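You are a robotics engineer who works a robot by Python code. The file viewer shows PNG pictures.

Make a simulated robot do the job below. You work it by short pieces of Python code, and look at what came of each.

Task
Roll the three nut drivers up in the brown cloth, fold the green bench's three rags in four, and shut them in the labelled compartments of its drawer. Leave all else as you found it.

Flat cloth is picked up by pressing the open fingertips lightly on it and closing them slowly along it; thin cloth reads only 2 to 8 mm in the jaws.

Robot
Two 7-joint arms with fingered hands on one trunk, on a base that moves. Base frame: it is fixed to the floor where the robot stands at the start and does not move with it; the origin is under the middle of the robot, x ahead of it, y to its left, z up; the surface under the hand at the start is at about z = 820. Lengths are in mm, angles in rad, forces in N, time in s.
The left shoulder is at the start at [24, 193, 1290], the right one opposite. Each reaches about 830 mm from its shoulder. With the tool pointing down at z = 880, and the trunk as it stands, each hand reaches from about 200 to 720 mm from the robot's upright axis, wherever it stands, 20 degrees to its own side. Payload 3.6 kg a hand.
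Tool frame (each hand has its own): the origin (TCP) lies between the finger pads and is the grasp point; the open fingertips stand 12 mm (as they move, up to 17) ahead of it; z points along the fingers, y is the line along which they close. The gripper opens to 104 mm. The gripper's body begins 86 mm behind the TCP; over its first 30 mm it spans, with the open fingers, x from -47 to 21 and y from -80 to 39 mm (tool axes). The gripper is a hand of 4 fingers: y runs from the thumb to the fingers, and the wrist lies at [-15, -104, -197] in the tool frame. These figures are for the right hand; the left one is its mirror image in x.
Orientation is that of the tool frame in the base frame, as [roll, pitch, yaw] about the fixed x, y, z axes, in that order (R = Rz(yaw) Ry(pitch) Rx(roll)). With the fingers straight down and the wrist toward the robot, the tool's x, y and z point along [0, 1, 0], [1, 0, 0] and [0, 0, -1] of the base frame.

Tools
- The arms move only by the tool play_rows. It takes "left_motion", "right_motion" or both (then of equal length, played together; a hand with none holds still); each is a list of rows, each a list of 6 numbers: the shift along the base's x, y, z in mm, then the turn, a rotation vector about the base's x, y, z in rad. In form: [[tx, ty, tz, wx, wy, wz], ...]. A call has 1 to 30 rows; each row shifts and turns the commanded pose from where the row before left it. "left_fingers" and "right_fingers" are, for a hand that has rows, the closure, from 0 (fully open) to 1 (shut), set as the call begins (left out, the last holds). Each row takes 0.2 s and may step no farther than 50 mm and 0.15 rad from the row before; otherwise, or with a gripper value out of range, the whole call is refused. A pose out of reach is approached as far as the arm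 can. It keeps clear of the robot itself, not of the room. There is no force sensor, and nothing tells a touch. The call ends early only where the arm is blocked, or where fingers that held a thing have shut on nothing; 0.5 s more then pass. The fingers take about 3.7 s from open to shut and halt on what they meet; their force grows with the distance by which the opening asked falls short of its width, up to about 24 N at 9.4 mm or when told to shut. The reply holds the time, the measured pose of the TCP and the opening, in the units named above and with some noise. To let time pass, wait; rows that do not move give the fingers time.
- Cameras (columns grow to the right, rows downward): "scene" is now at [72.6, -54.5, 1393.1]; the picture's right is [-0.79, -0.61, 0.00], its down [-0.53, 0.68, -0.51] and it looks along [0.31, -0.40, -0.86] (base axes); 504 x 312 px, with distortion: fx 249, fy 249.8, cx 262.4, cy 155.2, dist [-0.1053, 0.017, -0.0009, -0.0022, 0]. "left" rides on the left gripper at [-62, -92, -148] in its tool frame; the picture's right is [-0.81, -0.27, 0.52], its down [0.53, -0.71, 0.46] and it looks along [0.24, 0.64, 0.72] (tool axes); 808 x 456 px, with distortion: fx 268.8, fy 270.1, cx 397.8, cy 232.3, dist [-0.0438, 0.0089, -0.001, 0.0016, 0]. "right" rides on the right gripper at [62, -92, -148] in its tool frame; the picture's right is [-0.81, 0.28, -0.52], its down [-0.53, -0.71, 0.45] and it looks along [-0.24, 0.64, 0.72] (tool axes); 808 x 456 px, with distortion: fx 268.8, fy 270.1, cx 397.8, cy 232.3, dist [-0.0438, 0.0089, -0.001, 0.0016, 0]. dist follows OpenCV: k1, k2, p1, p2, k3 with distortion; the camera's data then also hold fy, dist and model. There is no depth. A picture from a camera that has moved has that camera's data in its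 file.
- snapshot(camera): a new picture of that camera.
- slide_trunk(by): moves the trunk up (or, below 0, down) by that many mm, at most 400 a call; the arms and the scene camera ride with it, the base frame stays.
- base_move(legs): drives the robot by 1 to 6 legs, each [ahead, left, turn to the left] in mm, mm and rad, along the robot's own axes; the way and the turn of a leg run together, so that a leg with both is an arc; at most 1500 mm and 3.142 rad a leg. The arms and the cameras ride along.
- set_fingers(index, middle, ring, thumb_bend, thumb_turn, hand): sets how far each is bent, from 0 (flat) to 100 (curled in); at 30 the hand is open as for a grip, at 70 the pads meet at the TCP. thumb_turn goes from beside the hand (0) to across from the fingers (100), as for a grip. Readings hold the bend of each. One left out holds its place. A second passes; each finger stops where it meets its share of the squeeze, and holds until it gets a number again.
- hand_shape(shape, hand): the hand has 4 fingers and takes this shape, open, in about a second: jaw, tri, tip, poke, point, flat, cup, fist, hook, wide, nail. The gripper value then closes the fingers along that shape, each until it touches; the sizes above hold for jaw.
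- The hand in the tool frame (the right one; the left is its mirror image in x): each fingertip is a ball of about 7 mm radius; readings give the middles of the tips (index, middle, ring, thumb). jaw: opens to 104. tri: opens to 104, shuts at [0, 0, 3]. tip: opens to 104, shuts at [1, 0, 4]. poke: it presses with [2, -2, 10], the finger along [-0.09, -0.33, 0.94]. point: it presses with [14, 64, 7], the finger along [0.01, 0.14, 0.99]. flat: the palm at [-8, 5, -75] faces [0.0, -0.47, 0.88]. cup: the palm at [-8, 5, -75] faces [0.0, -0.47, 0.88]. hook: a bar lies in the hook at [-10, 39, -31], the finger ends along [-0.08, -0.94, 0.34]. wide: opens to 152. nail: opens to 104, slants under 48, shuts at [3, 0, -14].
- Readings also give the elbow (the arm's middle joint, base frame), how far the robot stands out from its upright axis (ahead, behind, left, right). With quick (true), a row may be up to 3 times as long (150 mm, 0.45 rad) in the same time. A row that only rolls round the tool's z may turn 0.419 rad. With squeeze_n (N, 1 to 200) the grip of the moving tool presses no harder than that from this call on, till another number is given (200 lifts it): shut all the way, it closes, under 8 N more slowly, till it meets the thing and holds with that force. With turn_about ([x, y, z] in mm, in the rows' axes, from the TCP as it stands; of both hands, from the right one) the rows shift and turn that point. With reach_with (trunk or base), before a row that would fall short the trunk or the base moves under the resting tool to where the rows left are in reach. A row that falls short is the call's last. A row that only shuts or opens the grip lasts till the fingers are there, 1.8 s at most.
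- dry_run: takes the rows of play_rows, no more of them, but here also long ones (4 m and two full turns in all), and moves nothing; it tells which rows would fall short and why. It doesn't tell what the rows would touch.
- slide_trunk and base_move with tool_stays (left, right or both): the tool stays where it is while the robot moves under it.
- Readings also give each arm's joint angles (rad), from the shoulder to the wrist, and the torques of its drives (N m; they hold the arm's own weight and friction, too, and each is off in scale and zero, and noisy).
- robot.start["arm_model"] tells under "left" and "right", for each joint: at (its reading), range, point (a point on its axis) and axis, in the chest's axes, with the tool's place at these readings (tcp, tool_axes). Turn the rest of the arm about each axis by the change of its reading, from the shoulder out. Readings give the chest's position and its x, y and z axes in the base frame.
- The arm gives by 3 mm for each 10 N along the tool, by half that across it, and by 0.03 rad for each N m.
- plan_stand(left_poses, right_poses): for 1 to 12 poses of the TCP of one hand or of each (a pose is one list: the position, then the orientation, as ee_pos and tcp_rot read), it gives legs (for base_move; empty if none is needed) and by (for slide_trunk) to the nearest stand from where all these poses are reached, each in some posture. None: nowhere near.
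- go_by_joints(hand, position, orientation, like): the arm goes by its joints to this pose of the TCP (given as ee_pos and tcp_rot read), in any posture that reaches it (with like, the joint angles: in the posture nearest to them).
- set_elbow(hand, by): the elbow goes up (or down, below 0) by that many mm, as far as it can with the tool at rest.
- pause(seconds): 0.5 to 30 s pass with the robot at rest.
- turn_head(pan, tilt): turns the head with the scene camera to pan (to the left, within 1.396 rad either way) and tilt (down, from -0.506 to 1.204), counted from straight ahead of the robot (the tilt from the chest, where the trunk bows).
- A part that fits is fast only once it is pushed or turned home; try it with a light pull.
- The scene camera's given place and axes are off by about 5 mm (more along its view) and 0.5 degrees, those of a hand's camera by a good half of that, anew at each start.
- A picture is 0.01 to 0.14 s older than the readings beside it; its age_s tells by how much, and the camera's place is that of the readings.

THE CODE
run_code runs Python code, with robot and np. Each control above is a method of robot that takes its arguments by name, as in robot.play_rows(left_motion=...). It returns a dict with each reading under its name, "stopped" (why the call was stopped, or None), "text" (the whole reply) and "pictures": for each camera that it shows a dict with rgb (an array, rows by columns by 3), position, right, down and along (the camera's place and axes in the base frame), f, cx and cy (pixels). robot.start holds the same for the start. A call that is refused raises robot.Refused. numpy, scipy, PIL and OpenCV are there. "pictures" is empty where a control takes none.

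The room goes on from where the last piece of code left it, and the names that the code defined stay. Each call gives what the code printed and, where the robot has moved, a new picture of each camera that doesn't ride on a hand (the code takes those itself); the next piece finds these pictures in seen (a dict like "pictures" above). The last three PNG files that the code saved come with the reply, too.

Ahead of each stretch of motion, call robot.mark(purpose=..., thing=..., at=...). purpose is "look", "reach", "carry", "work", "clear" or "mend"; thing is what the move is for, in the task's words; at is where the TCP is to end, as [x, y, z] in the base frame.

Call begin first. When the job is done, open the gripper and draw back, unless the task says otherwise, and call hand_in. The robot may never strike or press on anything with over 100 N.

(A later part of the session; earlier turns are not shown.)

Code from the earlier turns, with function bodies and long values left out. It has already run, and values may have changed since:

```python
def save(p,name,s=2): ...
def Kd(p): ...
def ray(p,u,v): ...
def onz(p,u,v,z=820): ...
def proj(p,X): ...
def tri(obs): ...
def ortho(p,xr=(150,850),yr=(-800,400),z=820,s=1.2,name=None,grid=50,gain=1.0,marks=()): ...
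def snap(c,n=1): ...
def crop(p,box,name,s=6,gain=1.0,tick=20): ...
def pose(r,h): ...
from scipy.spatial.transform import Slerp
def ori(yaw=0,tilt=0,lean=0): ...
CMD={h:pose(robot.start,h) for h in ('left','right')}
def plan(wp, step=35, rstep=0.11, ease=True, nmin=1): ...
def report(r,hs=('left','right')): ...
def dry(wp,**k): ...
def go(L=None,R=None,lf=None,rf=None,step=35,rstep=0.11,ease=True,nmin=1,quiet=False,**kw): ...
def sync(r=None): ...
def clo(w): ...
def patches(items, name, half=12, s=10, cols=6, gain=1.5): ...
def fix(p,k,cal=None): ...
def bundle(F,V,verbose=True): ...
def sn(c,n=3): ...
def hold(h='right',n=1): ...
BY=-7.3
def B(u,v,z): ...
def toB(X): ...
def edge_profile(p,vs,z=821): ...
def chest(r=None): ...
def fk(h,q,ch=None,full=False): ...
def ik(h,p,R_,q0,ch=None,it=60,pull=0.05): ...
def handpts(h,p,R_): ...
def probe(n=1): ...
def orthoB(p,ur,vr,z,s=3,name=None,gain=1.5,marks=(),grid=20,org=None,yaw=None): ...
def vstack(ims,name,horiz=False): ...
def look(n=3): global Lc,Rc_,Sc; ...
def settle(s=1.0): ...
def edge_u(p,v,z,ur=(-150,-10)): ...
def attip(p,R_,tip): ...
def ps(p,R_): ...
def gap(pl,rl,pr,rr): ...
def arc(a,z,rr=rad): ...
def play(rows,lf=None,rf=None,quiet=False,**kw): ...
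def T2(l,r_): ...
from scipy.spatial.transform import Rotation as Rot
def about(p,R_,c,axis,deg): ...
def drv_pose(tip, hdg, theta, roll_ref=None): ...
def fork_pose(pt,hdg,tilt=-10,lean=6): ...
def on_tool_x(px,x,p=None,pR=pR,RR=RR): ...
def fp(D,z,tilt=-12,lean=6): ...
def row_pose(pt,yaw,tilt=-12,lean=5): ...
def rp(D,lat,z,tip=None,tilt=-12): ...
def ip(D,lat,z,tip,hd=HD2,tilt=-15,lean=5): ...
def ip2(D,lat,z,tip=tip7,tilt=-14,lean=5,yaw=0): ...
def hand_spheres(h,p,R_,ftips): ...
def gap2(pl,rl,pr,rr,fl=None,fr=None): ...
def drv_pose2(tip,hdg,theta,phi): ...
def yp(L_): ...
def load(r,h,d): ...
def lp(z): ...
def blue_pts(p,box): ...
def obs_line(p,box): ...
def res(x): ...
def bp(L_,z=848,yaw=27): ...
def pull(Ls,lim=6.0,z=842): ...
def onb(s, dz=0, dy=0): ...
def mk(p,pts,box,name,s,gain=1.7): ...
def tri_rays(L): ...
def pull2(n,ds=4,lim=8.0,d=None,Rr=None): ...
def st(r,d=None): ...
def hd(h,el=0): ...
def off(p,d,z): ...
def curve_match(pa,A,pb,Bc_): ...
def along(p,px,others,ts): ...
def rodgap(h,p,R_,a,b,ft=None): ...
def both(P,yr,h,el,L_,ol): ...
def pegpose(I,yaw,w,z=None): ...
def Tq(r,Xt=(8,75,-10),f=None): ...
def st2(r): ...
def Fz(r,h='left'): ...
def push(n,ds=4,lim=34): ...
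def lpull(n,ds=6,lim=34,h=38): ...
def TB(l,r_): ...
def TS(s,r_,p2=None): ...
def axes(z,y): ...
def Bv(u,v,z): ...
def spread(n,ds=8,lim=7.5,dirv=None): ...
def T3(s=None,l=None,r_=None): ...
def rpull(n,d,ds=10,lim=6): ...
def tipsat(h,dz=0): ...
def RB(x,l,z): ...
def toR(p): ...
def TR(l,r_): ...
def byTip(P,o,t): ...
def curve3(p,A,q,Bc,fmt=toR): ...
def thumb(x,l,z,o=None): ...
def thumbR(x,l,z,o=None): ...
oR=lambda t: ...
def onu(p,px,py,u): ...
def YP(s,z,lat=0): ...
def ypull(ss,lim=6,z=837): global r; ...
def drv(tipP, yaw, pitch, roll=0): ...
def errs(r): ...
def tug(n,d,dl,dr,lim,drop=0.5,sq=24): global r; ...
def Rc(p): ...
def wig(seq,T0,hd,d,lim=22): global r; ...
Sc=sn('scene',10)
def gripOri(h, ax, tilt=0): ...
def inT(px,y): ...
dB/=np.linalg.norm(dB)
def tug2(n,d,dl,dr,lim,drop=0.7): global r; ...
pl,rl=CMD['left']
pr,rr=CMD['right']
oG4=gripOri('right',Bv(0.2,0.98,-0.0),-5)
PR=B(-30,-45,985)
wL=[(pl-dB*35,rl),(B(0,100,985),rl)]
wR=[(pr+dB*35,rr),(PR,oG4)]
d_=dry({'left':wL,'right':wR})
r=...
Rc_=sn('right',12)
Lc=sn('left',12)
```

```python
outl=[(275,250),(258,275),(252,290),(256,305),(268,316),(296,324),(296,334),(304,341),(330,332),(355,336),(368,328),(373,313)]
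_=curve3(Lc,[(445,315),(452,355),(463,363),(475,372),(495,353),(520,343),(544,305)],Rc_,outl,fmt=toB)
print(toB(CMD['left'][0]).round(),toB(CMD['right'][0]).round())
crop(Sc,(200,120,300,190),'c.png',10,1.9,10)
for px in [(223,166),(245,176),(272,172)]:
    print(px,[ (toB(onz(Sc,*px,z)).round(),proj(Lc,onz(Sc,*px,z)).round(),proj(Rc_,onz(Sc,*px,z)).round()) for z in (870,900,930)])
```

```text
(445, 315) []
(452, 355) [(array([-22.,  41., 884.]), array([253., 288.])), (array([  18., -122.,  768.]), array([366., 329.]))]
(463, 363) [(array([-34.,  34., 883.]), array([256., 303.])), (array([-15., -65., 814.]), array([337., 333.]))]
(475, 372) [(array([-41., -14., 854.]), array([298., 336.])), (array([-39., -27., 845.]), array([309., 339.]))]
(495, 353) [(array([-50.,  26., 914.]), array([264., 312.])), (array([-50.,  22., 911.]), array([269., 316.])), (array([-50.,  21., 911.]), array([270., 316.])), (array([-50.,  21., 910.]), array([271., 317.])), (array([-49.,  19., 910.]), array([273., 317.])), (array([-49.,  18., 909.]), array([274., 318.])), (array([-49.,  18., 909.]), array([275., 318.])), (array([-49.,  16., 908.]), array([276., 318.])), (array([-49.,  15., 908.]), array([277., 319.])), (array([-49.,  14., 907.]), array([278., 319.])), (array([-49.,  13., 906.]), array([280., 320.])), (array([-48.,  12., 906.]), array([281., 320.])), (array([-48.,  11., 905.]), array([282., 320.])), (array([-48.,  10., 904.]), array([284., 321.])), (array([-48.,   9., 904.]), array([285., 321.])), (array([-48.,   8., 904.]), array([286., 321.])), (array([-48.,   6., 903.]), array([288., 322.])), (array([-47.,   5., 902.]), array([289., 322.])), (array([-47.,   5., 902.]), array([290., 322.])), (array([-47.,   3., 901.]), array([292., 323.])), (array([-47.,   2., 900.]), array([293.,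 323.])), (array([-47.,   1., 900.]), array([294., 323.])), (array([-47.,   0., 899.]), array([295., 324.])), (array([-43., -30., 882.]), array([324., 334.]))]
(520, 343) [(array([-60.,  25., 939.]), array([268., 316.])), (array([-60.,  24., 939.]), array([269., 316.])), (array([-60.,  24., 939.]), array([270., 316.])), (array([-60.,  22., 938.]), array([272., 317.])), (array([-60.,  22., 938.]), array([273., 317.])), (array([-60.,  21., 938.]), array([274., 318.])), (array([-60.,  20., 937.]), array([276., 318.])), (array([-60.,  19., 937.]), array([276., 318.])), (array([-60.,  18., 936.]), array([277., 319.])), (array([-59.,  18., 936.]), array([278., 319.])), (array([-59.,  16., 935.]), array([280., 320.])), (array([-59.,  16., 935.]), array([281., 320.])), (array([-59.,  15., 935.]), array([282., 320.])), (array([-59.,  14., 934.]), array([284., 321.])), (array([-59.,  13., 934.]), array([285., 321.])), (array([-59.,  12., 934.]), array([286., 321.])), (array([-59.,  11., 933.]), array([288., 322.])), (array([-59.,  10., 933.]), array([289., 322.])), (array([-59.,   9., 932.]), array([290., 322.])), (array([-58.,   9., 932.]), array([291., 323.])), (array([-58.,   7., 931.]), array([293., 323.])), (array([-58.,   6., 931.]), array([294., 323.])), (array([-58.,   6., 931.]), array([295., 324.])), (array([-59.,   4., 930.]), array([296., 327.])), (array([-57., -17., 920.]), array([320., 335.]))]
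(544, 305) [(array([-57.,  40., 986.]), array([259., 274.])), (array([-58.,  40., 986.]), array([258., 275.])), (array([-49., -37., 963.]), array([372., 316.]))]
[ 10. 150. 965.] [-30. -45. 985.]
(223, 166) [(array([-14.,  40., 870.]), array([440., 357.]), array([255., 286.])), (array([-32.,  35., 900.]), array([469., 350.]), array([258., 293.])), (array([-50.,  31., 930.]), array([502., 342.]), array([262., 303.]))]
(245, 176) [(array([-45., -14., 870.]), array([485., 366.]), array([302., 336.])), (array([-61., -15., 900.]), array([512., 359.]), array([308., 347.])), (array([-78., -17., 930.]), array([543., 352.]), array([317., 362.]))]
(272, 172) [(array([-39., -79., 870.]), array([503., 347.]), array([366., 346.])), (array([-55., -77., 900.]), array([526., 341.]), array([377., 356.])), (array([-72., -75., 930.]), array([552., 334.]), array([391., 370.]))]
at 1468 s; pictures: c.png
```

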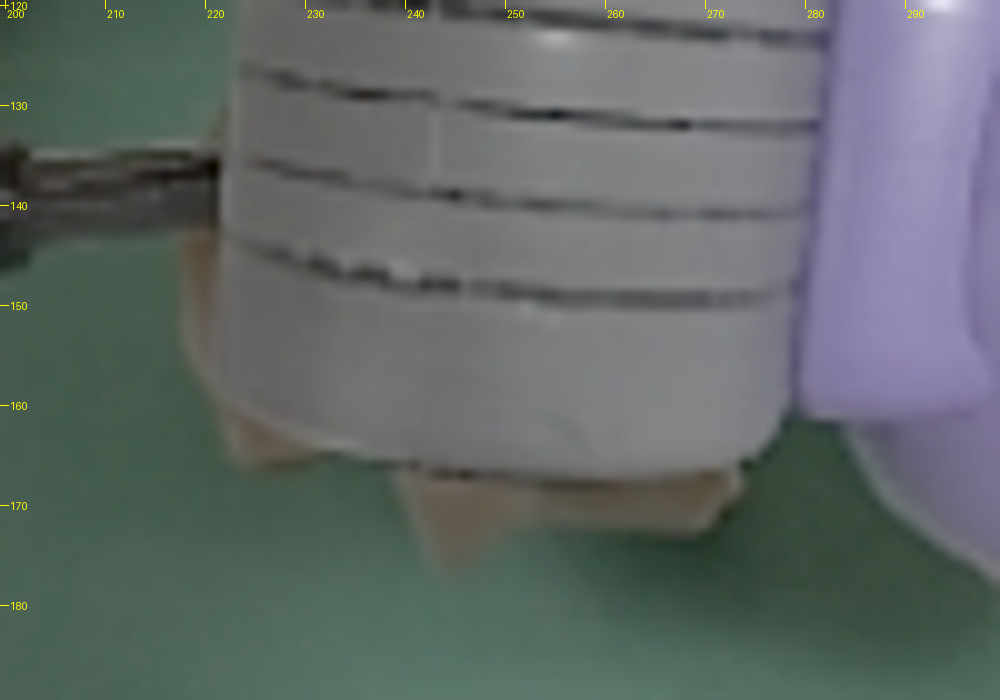

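```python
oL=ori(BY+0,-5,-62); Pg=B(-24,36,898)
print(gap2(Pg,oL,*CMD['right']))
wp=[(Pg-oL.apply([0,0,42]),oL)]
d_=dry({'left':wp+[(Pg,oL)]})
robot.mark(purpose='reach',thing='brown cloth (corner)',at=Pg.tolist())
r=go(L=wp,step=25,quiet=True); print(r['stopped'])
look(4)
mk(Lc,[Pg,B(-22,41,884)],(330,130,640,420),'a.png',4,2.3); mk(Rc_,[Pg,B(-22,41,884)],(140,160,440,400),'b.png',4,2.2)
```

```text
(np.float64(92.0), 0, 0)
dry 5 every row is in reach
left fingertips at the last pose, as now bent (base frame): [[499.0, 16.0, 905.0], [502.0, 23.0, 890.0], [504.0, 34.0, 878.0], [436.0, 27.0, 894.0]]
None
at 1469 s; pictures: scene, a.png, b.png
```

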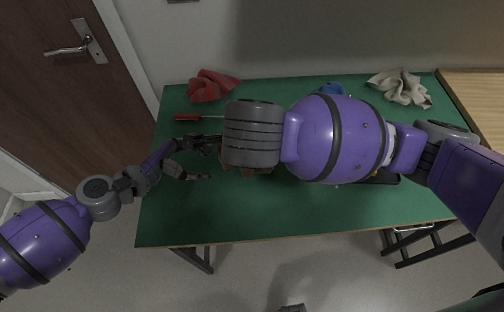

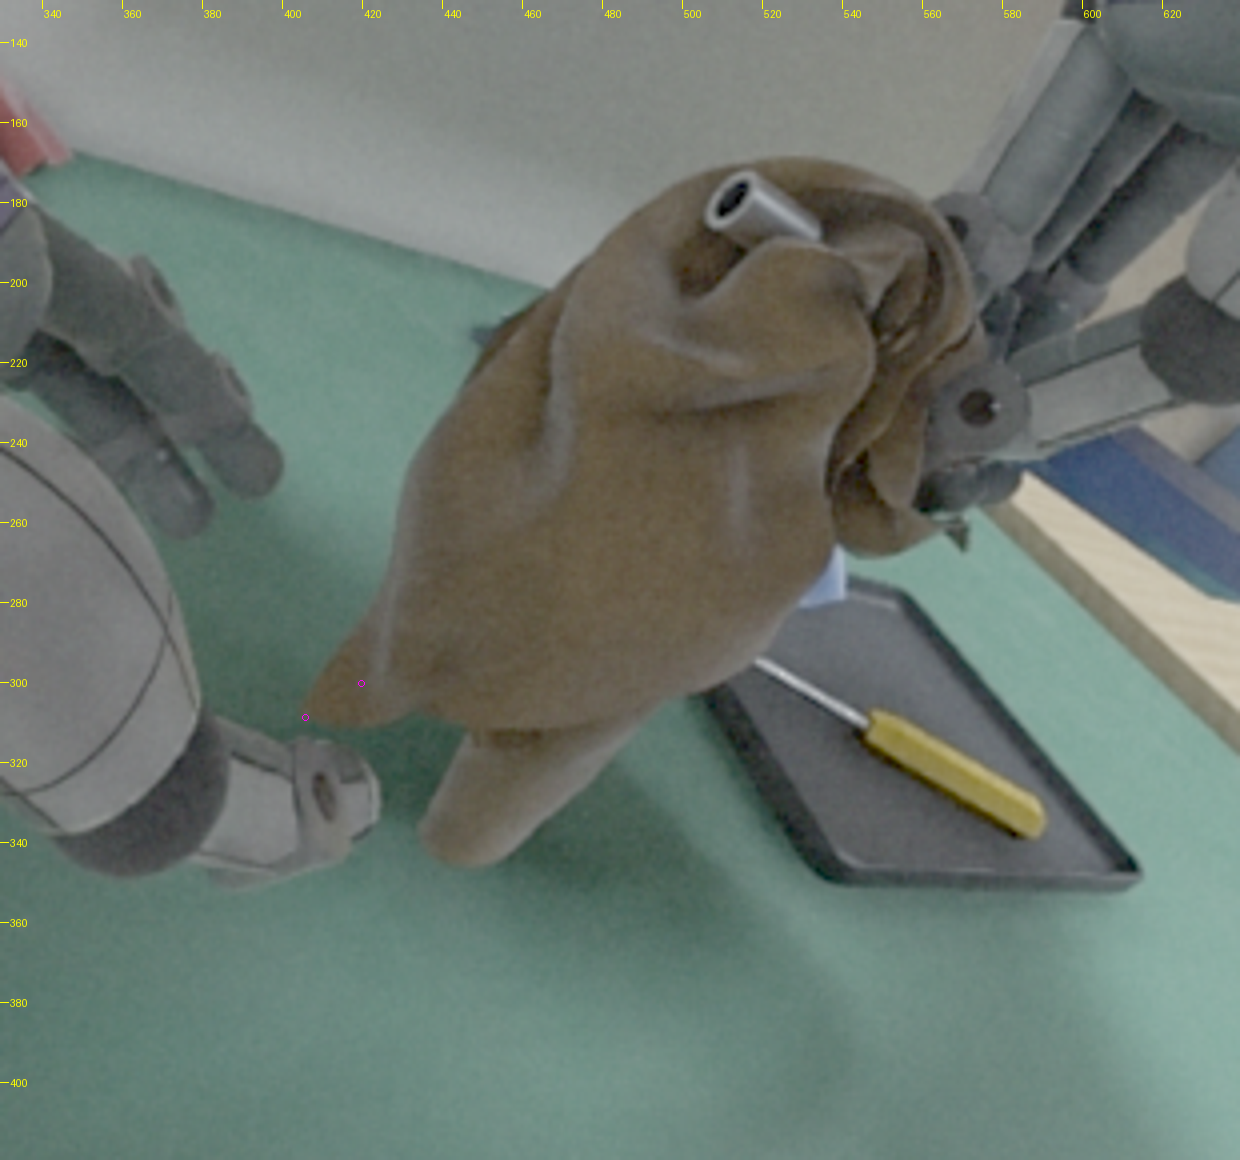

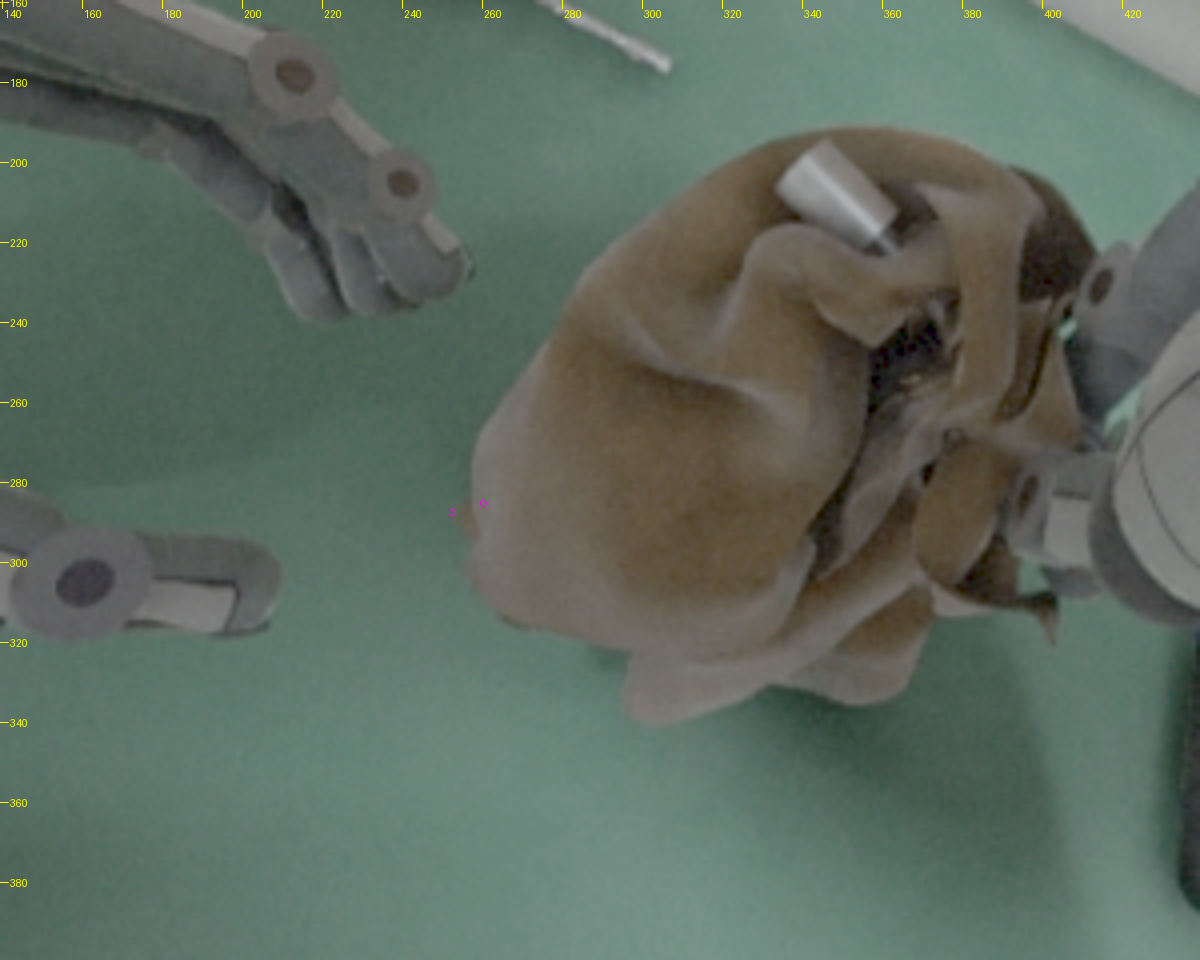

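```python
Pg=B(-27,32,897)
r=go(L=[(Pg,oL)],step=14,quiet=True); print(r['stopped'])
r=play(hold('left',2),lf=1,squeeze_n=18,quiet=True); print(r['left_gripper_width'],r['left_bend'])
pr,rr=CMD['right']
oG5=gripOri('right',Bv(0.15,0.96,0.22)/np.linalg.norm([0.15,0.96,0.22]),-5)
wL=[(B(-25,80,925),oL),(B(-20,110,975),oL)]; wR=[(B(-30,-70,985),rr),(B(-30,-90,985),oG5)]
d_=dry({'left':wL,'right':wR})
robot.mark(purpose='mend',thing='brown cloth (open it out)',at=wL[-1][0].tolist())
r=go(L=wL,R=wR,step=16,quiet=True); print(r['stopped'],[e.round(1) for e in errs(r)],r['left_bend'])
look(4)
crop(Lc,(330,150,750,456),'a.png',3,2.3); crop(Rc_,(60,100,480,420),'b.png',3,2.2,20); crop(Sc,(130,70,330,220),'c.png',6,1.9,10)
```

```text
None
0.0 [71.0, 71.0, 72.0, 70.0, 100.0]
dry 5 every row is in reach
left fingertips at the last pose, as now bent (base frame): [[482.0, 93.0, 979.0], [486.0, 100.0, 964.0], [485.0, 111.0, 952.0], [481.0, 98.0, 973.0]]
right fingertips at the last pose, as now bent (base frame): [[454.0, -90.0, 983.0], [439.0, -106.0, 981.0], [439.0, -123.0, 980.0], [447.0, -96.0, 985.0]]
None [array([-1. , -1.4,  1. ]), array([0.4, 1.6, 0.3])] [71.0, 71.0, 72.0, 70.0, 100.0]
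at 1477 s; pictures: scene, a.png, b.png, c.png
```

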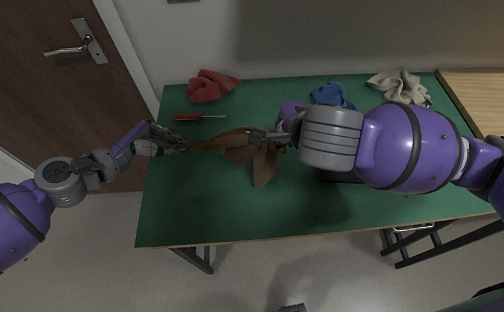

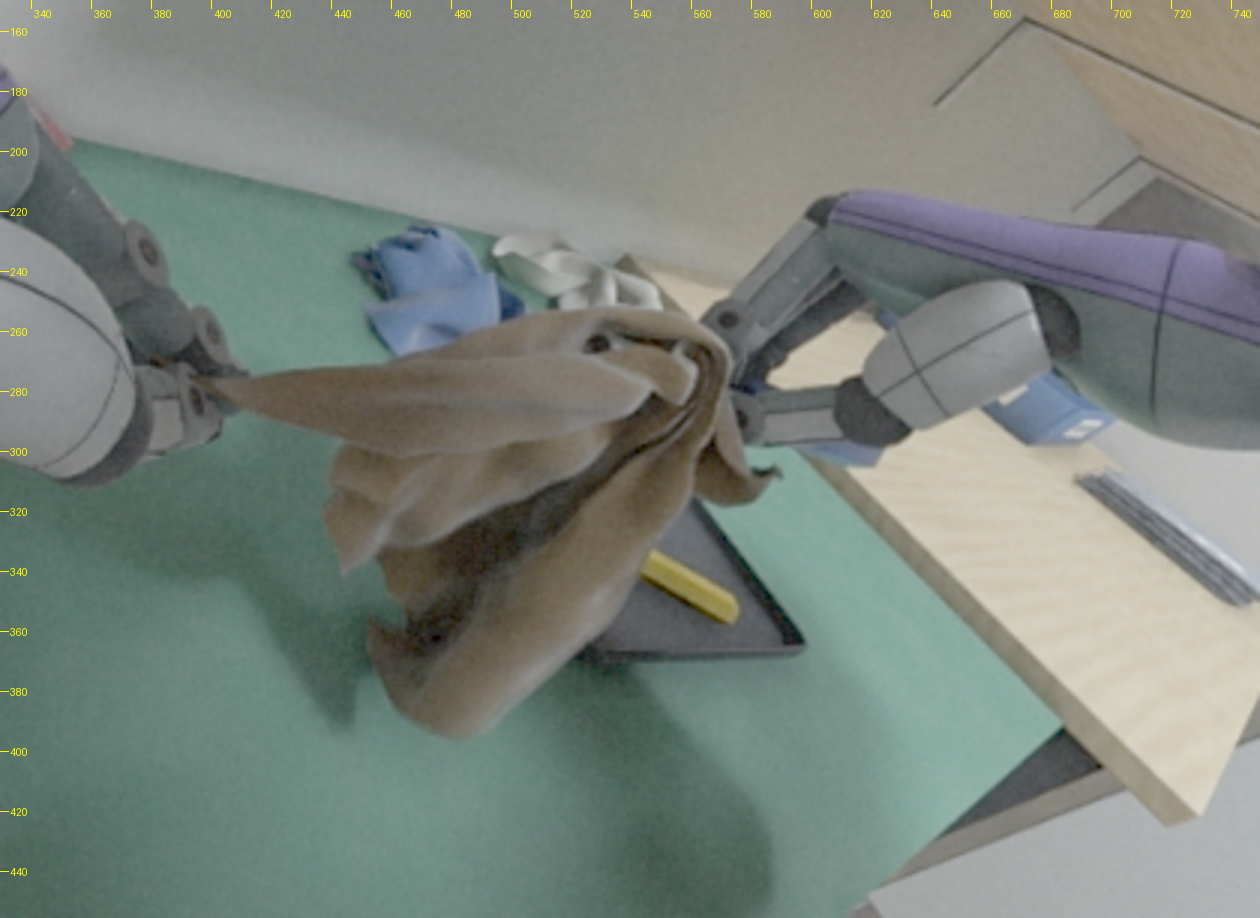

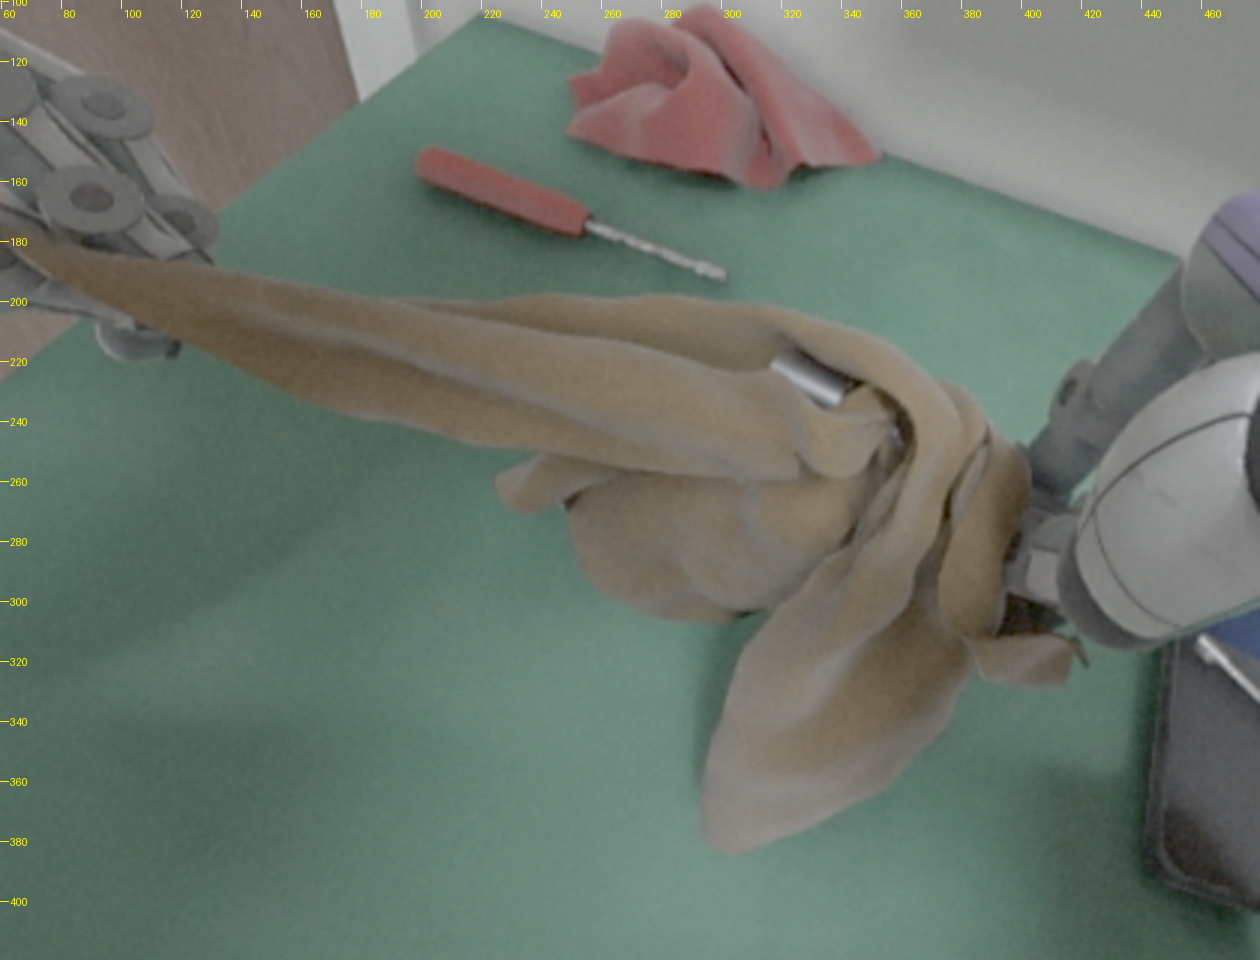

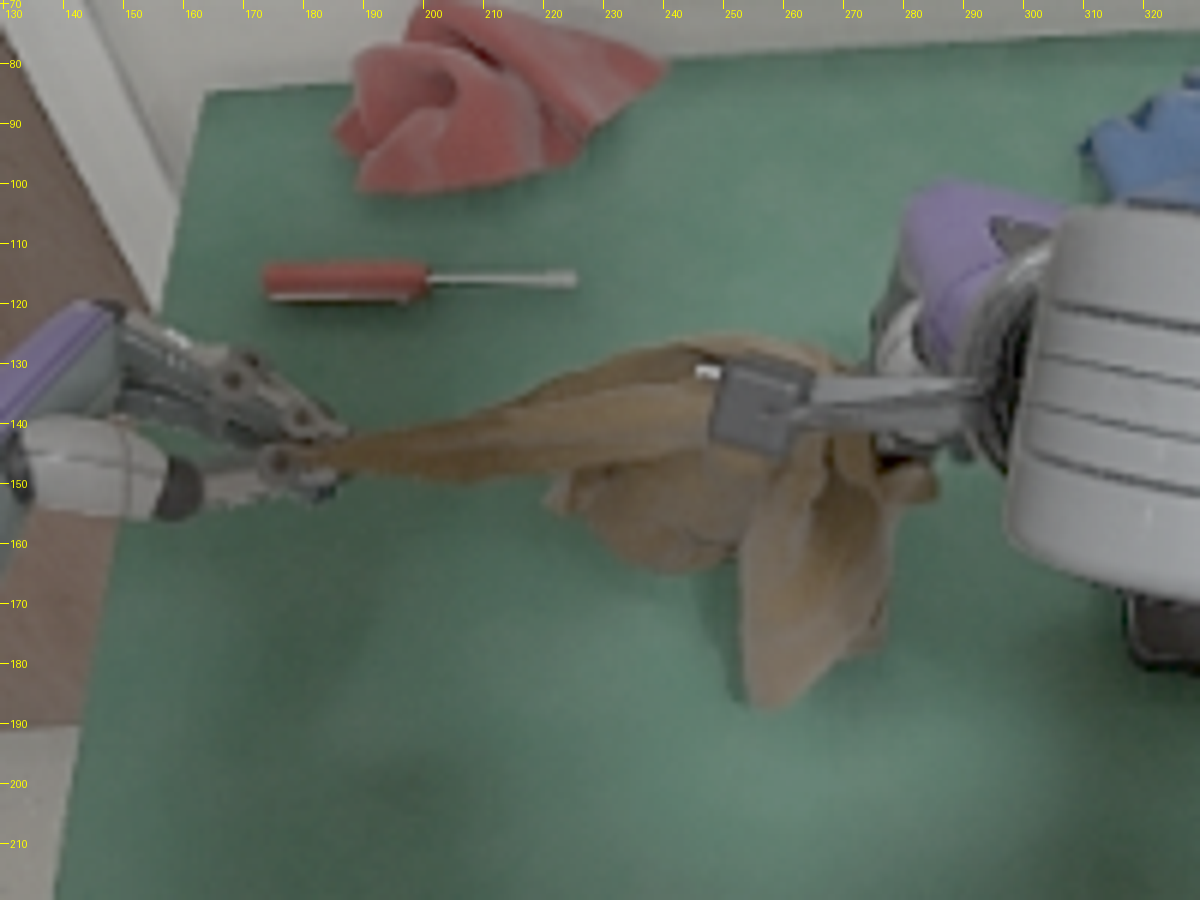

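```python
a6=Bv(0.08,0.57,0.82); a6/=np.linalg.norm(a6); oG6=gripOri('right',a6,0)
oL6=ori(BY+0,-10,-55)
wL=[(B(-20,80,1030),oL),(B(-18,25,1085),oL6)]; wR=[(B(-30,-70,945),Slerp([0,1],Rot.concatenate([oG5,oG6]))(.5)),(B(-30,-40,903),oG6)]
print([gap2(*a,*b) for a,b in zip(wL,wR)],[np.linalg.norm(a[0]-b[0]).round() for a,b in zip(wL,wR)])
d_=dry({'left':wL+[wL[-1]],'right':wR+[(wR[-1][0]-oG6.apply([0,0,60]),oG6)]})
if 'every row' in d_['text']:
    robot.mark(purpose='mend',thing='blue nut driver (stand it down)',at=wR[-1][0].tolist())
    r=go(L=wL,R=wR,step=18,quiet=True); print(r['stopped'],[e.round(1) for e in errs(r)],r['right_bend'])
    look(3)
    crop(Lc,(330,150,750,456),'a.png',3,2.3); crop(Rc_,(140,60,560,420),'b.png',3,2.2,20)
```

```text
[(np.float64(147.3), 5, 0), (np.float64(152.6), 0, 28)] [np.float64(173.0), np.float64(194.0)]
dry 10 every row is in reach
left fingertips at the last pose, as now bent (base frame): [[473.0, 9.0, 1089.0], [478.0, 17.0, 1075.0], [479.0, 29.0, 1064.0], [473.0, 14.0, 1083.0]]
right fingertips at the last pose, as now bent (base frame): [[448.0, -89.0, 941.0], [433.0, -100.0, 929.0], [434.0, -111.0, 917.0], [441.0, -95.0, 938.0]]
None [array([-0.5, -0.7,  1.3]), array([0.4, 0.8, 0.7])] [67.0, 74.0, 72.0, 72.0, 100.0]
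at 1480 s; pictures: scene, a.png, b.png
```

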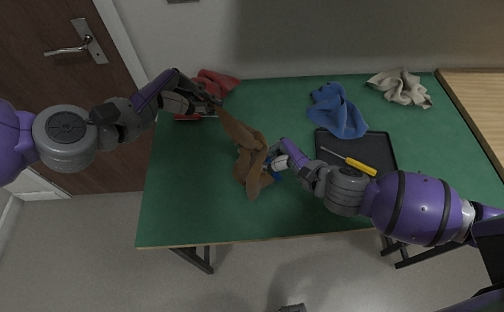

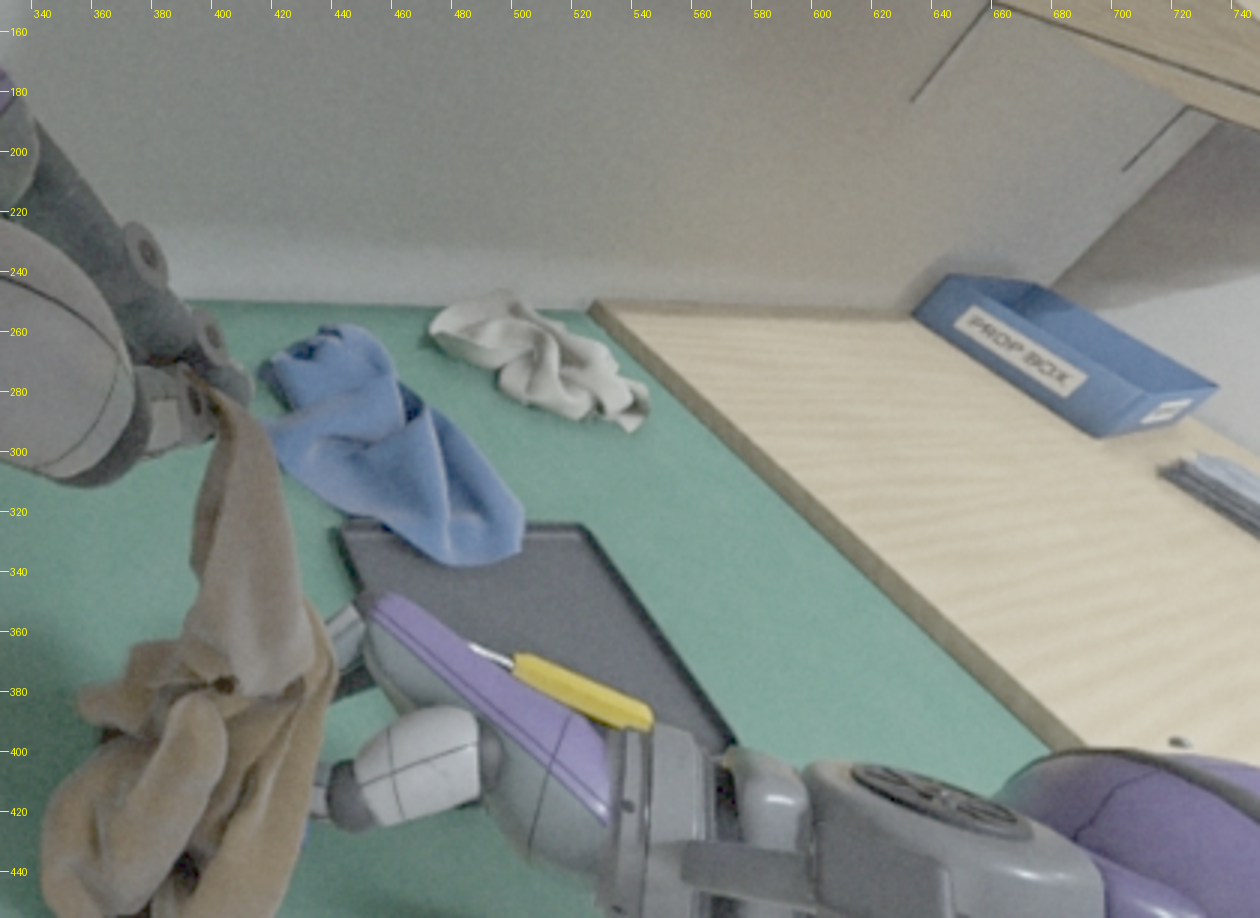

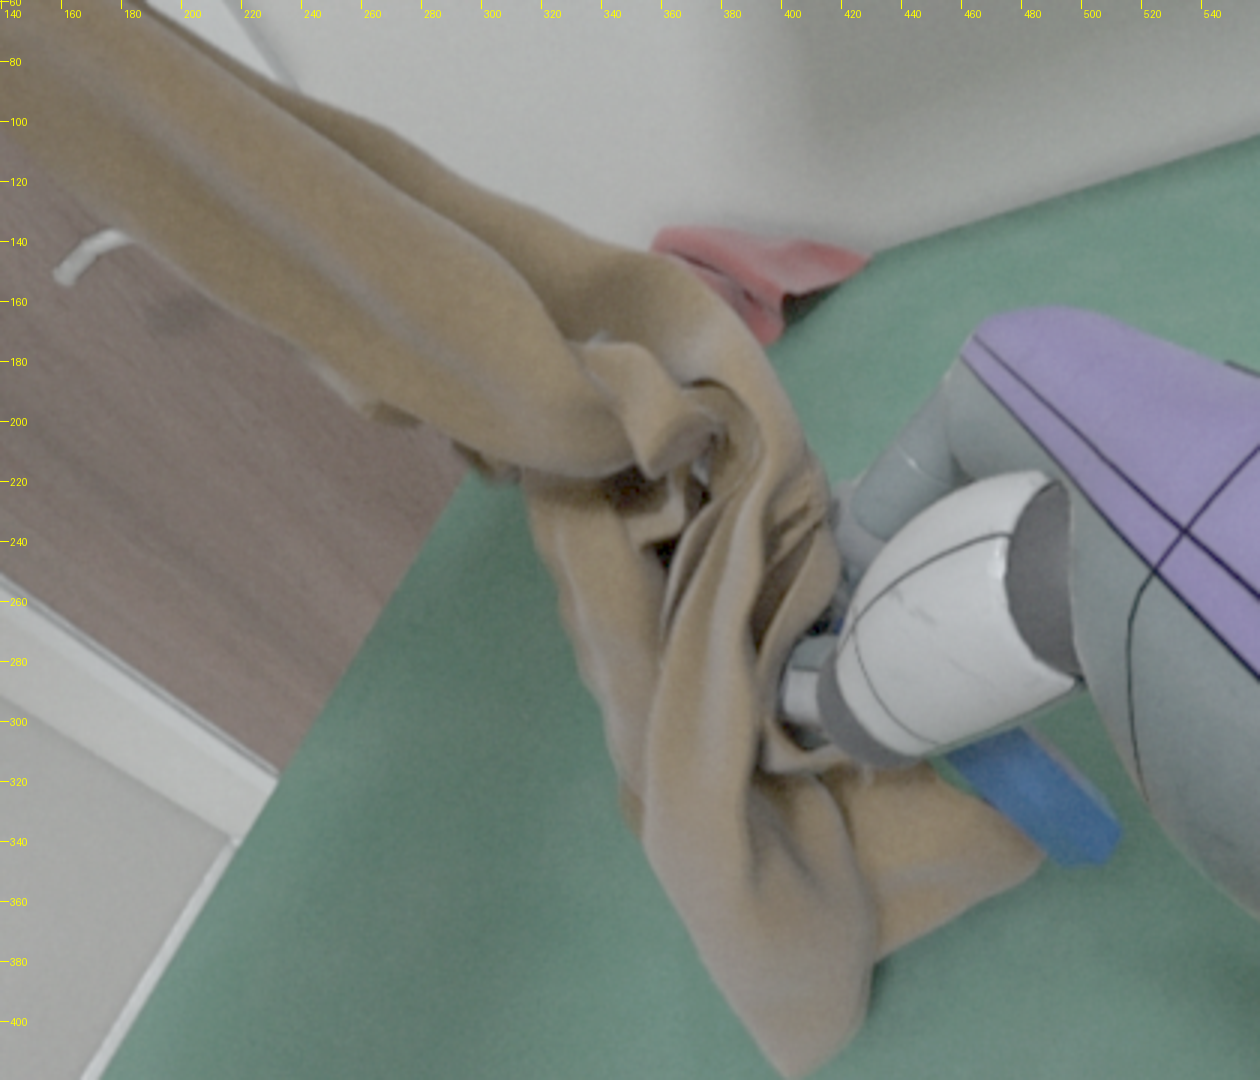

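```python
r=play(hold('right',1),rf=clo(52),quiet=True); print(r['stopped'],r['right_gripper_width'])
robot.mark(purpose='clear',thing='blue nut driver',at=B(-50,-120,925).tolist())
wR=[(CMD['right'][0]-oG6.apply([8,0,40]),oG6),(B(-55,-115,925),ori(BY+0,-20,55))]
d_=dry({'right':wR})
r=go(R=wR,step=18,quiet=True); print(r['stopped'],r['left_bend'])
r=robot.pause(seconds=0.8)
look(5)
crop(Lc,(280,220,560,456),'a.png',4,2.3); crop(Rc_,(140,20,500,400),'b.png',3,2.2,20); crop(Sc,(180,80,330,220),'c.png',7,1.9,10)
```

```text
None 51.0
dry 6 every row is in reach
right fingertips at the last pose, as now bent (base frame): [[450.0, -116.0, 939.0], [454.0, -126.0, 926.0], [457.0, -140.0, 916.0], [389.0, -113.0, 912.0]]
None [71.0, 71.0, 72.0, 70.0, 100.0]
at 1485 s; pictures: scene, a.png, b.png, c.png
```

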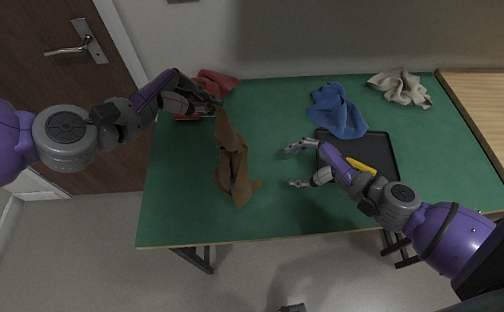

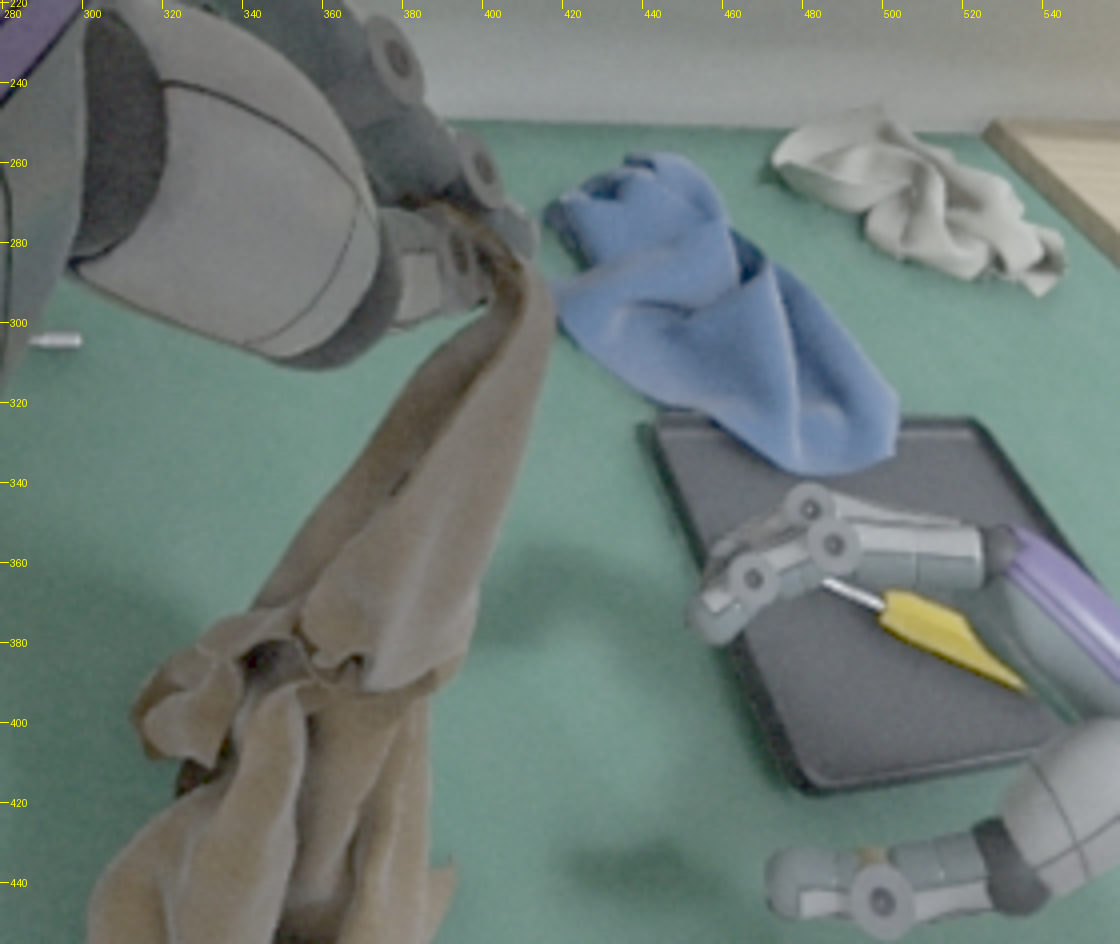

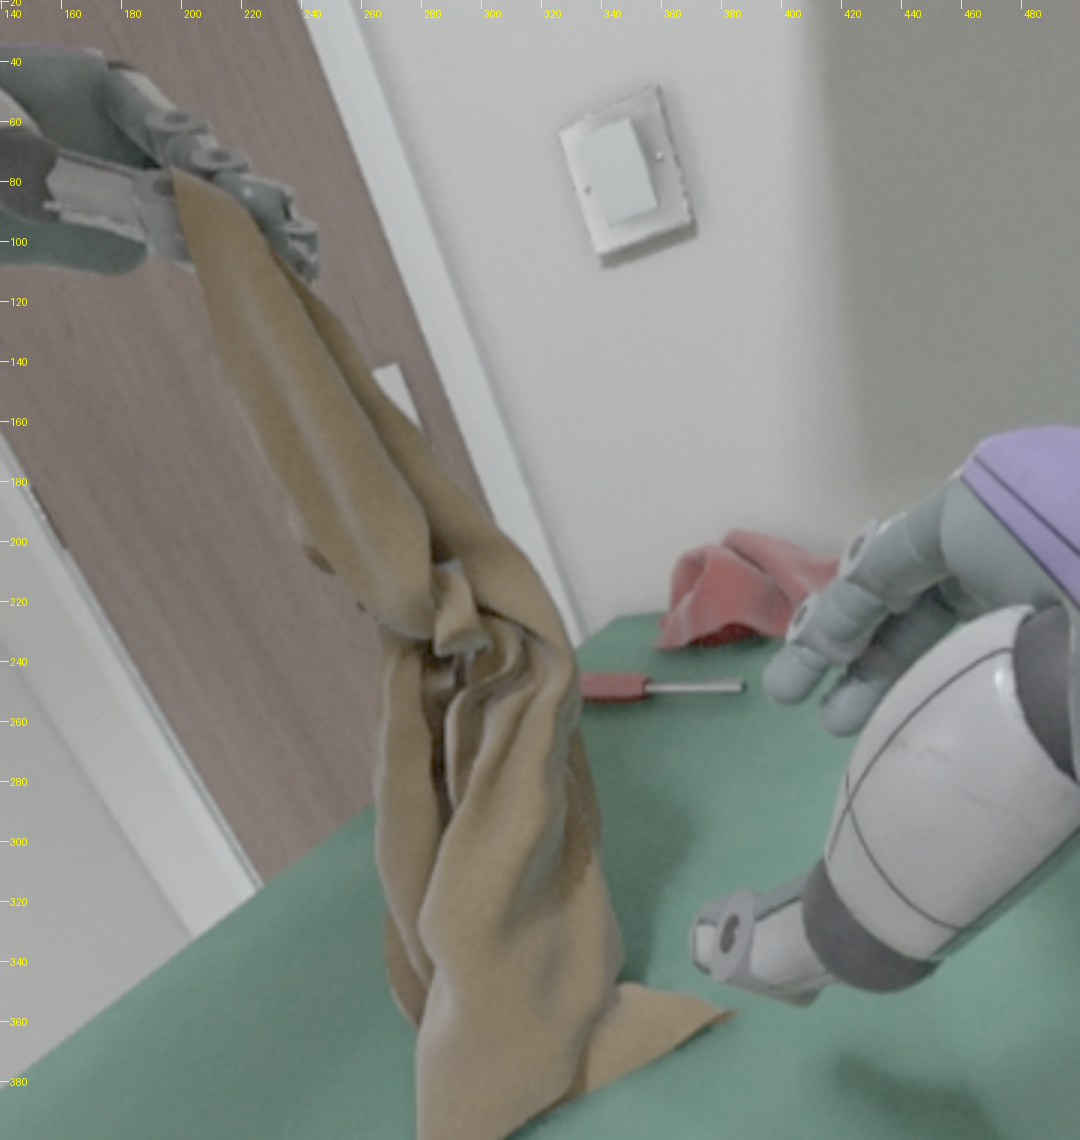

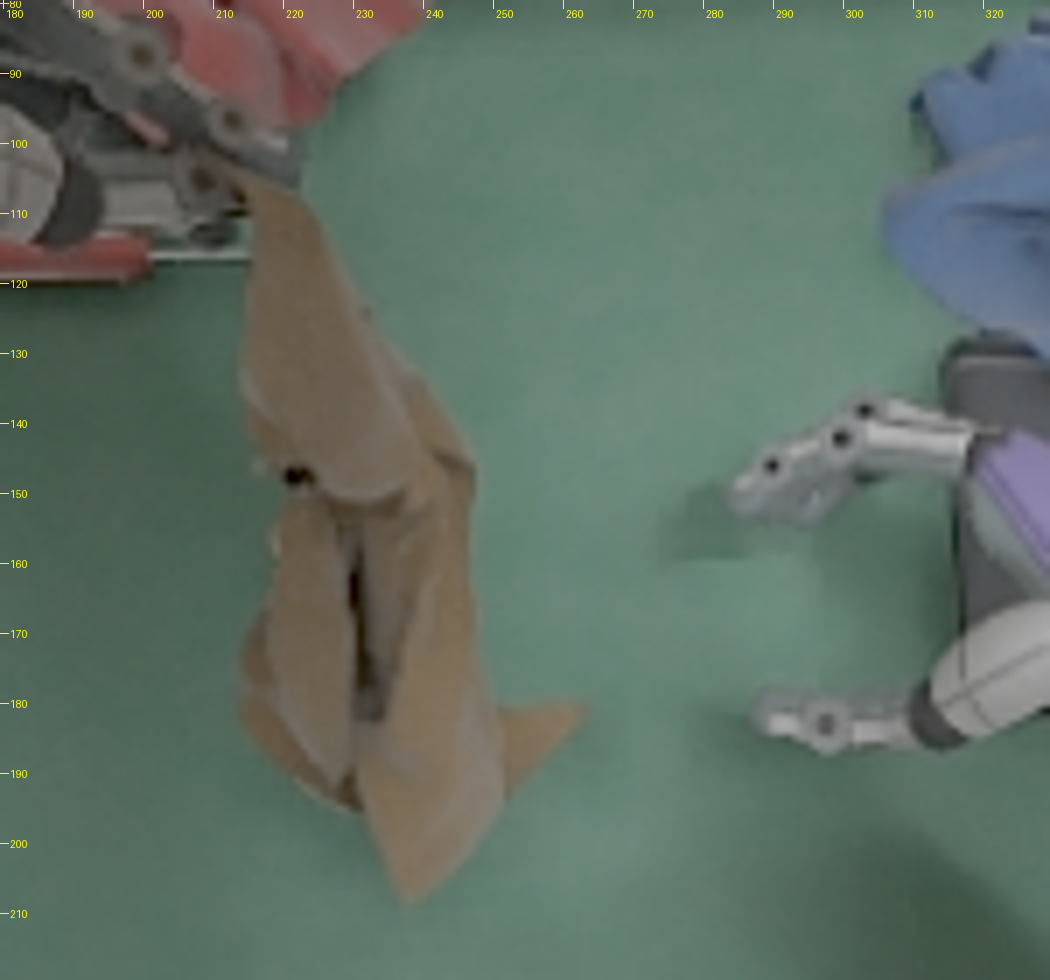

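```python
crop(Rc_,(230,200,420,456),'b.png',5,2.2,20)
print('A',T3((262.5,181),(392,435),(385,357.5)))
print(toB(onz(Sc,262.5,181,822)).round(),toB(onz(Sc,238,208.5,822)).round())
```

```text
A (array([-34., -58., 820.]), array([3. , 2.7, 0.7]), 278)
[-37. -56. 822.] [-107.    9.  822.]
at 1485 s; pictures: b.png
```

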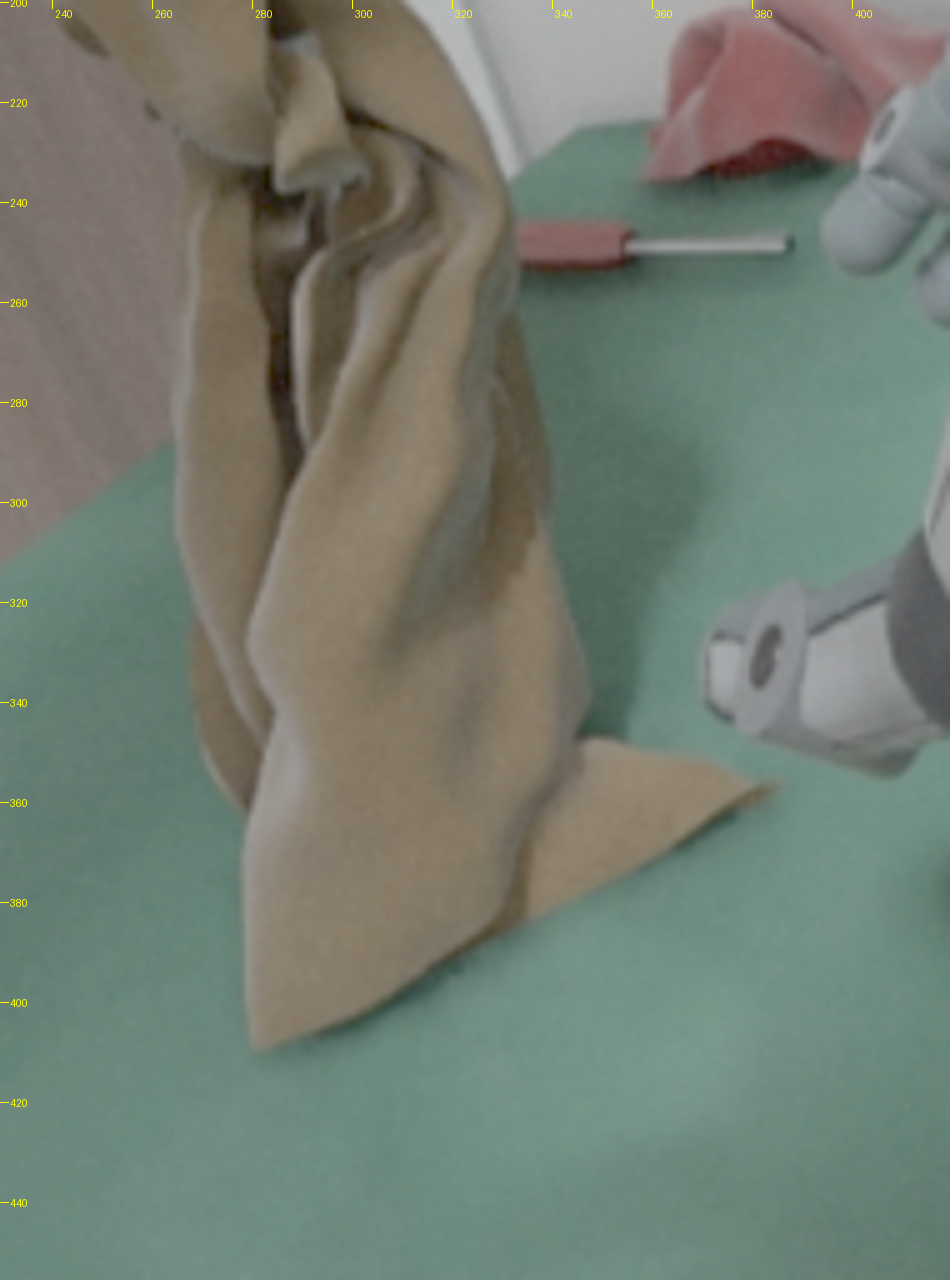

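```python
wL=[(B(-18,30,1165),ori(BY+0,-15,-58))]
d_=dry({'left':wL})
if 'every row' in d_['text']:
    robot.mark(purpose='mend',thing='brown cloth (lift it so a corner hangs free)',at=wL[0][0].tolist())
    r=go(L=wL,step=14,quiet=True); print(r['stopped'],r['left_bend'])
    r=robot.pause(seconds=1.0)
    look(5)
    crop(Lc,(240,220,560,456),'a.png',4,2.3); crop(Rc_,(130,0,440,400),'b.png',3,2.2,20); crop(Sc,(170,50,330,220),'c.png',6,1.9,10)
```

```text
dry 3 every row is in reach
left fingertips at the last pose, as now bent (base frame): [[471.0, 14.0, 1169.0], [480.0, 21.0, 1156.0], [481.0, 33.0, 1144.0], [474.0, 20.0, 1163.0]]
None [71.0, 71.0, 72.0, 70.0, 100.0]
at 1489 s; pictures: scene, a.png, b.png, c.png
```

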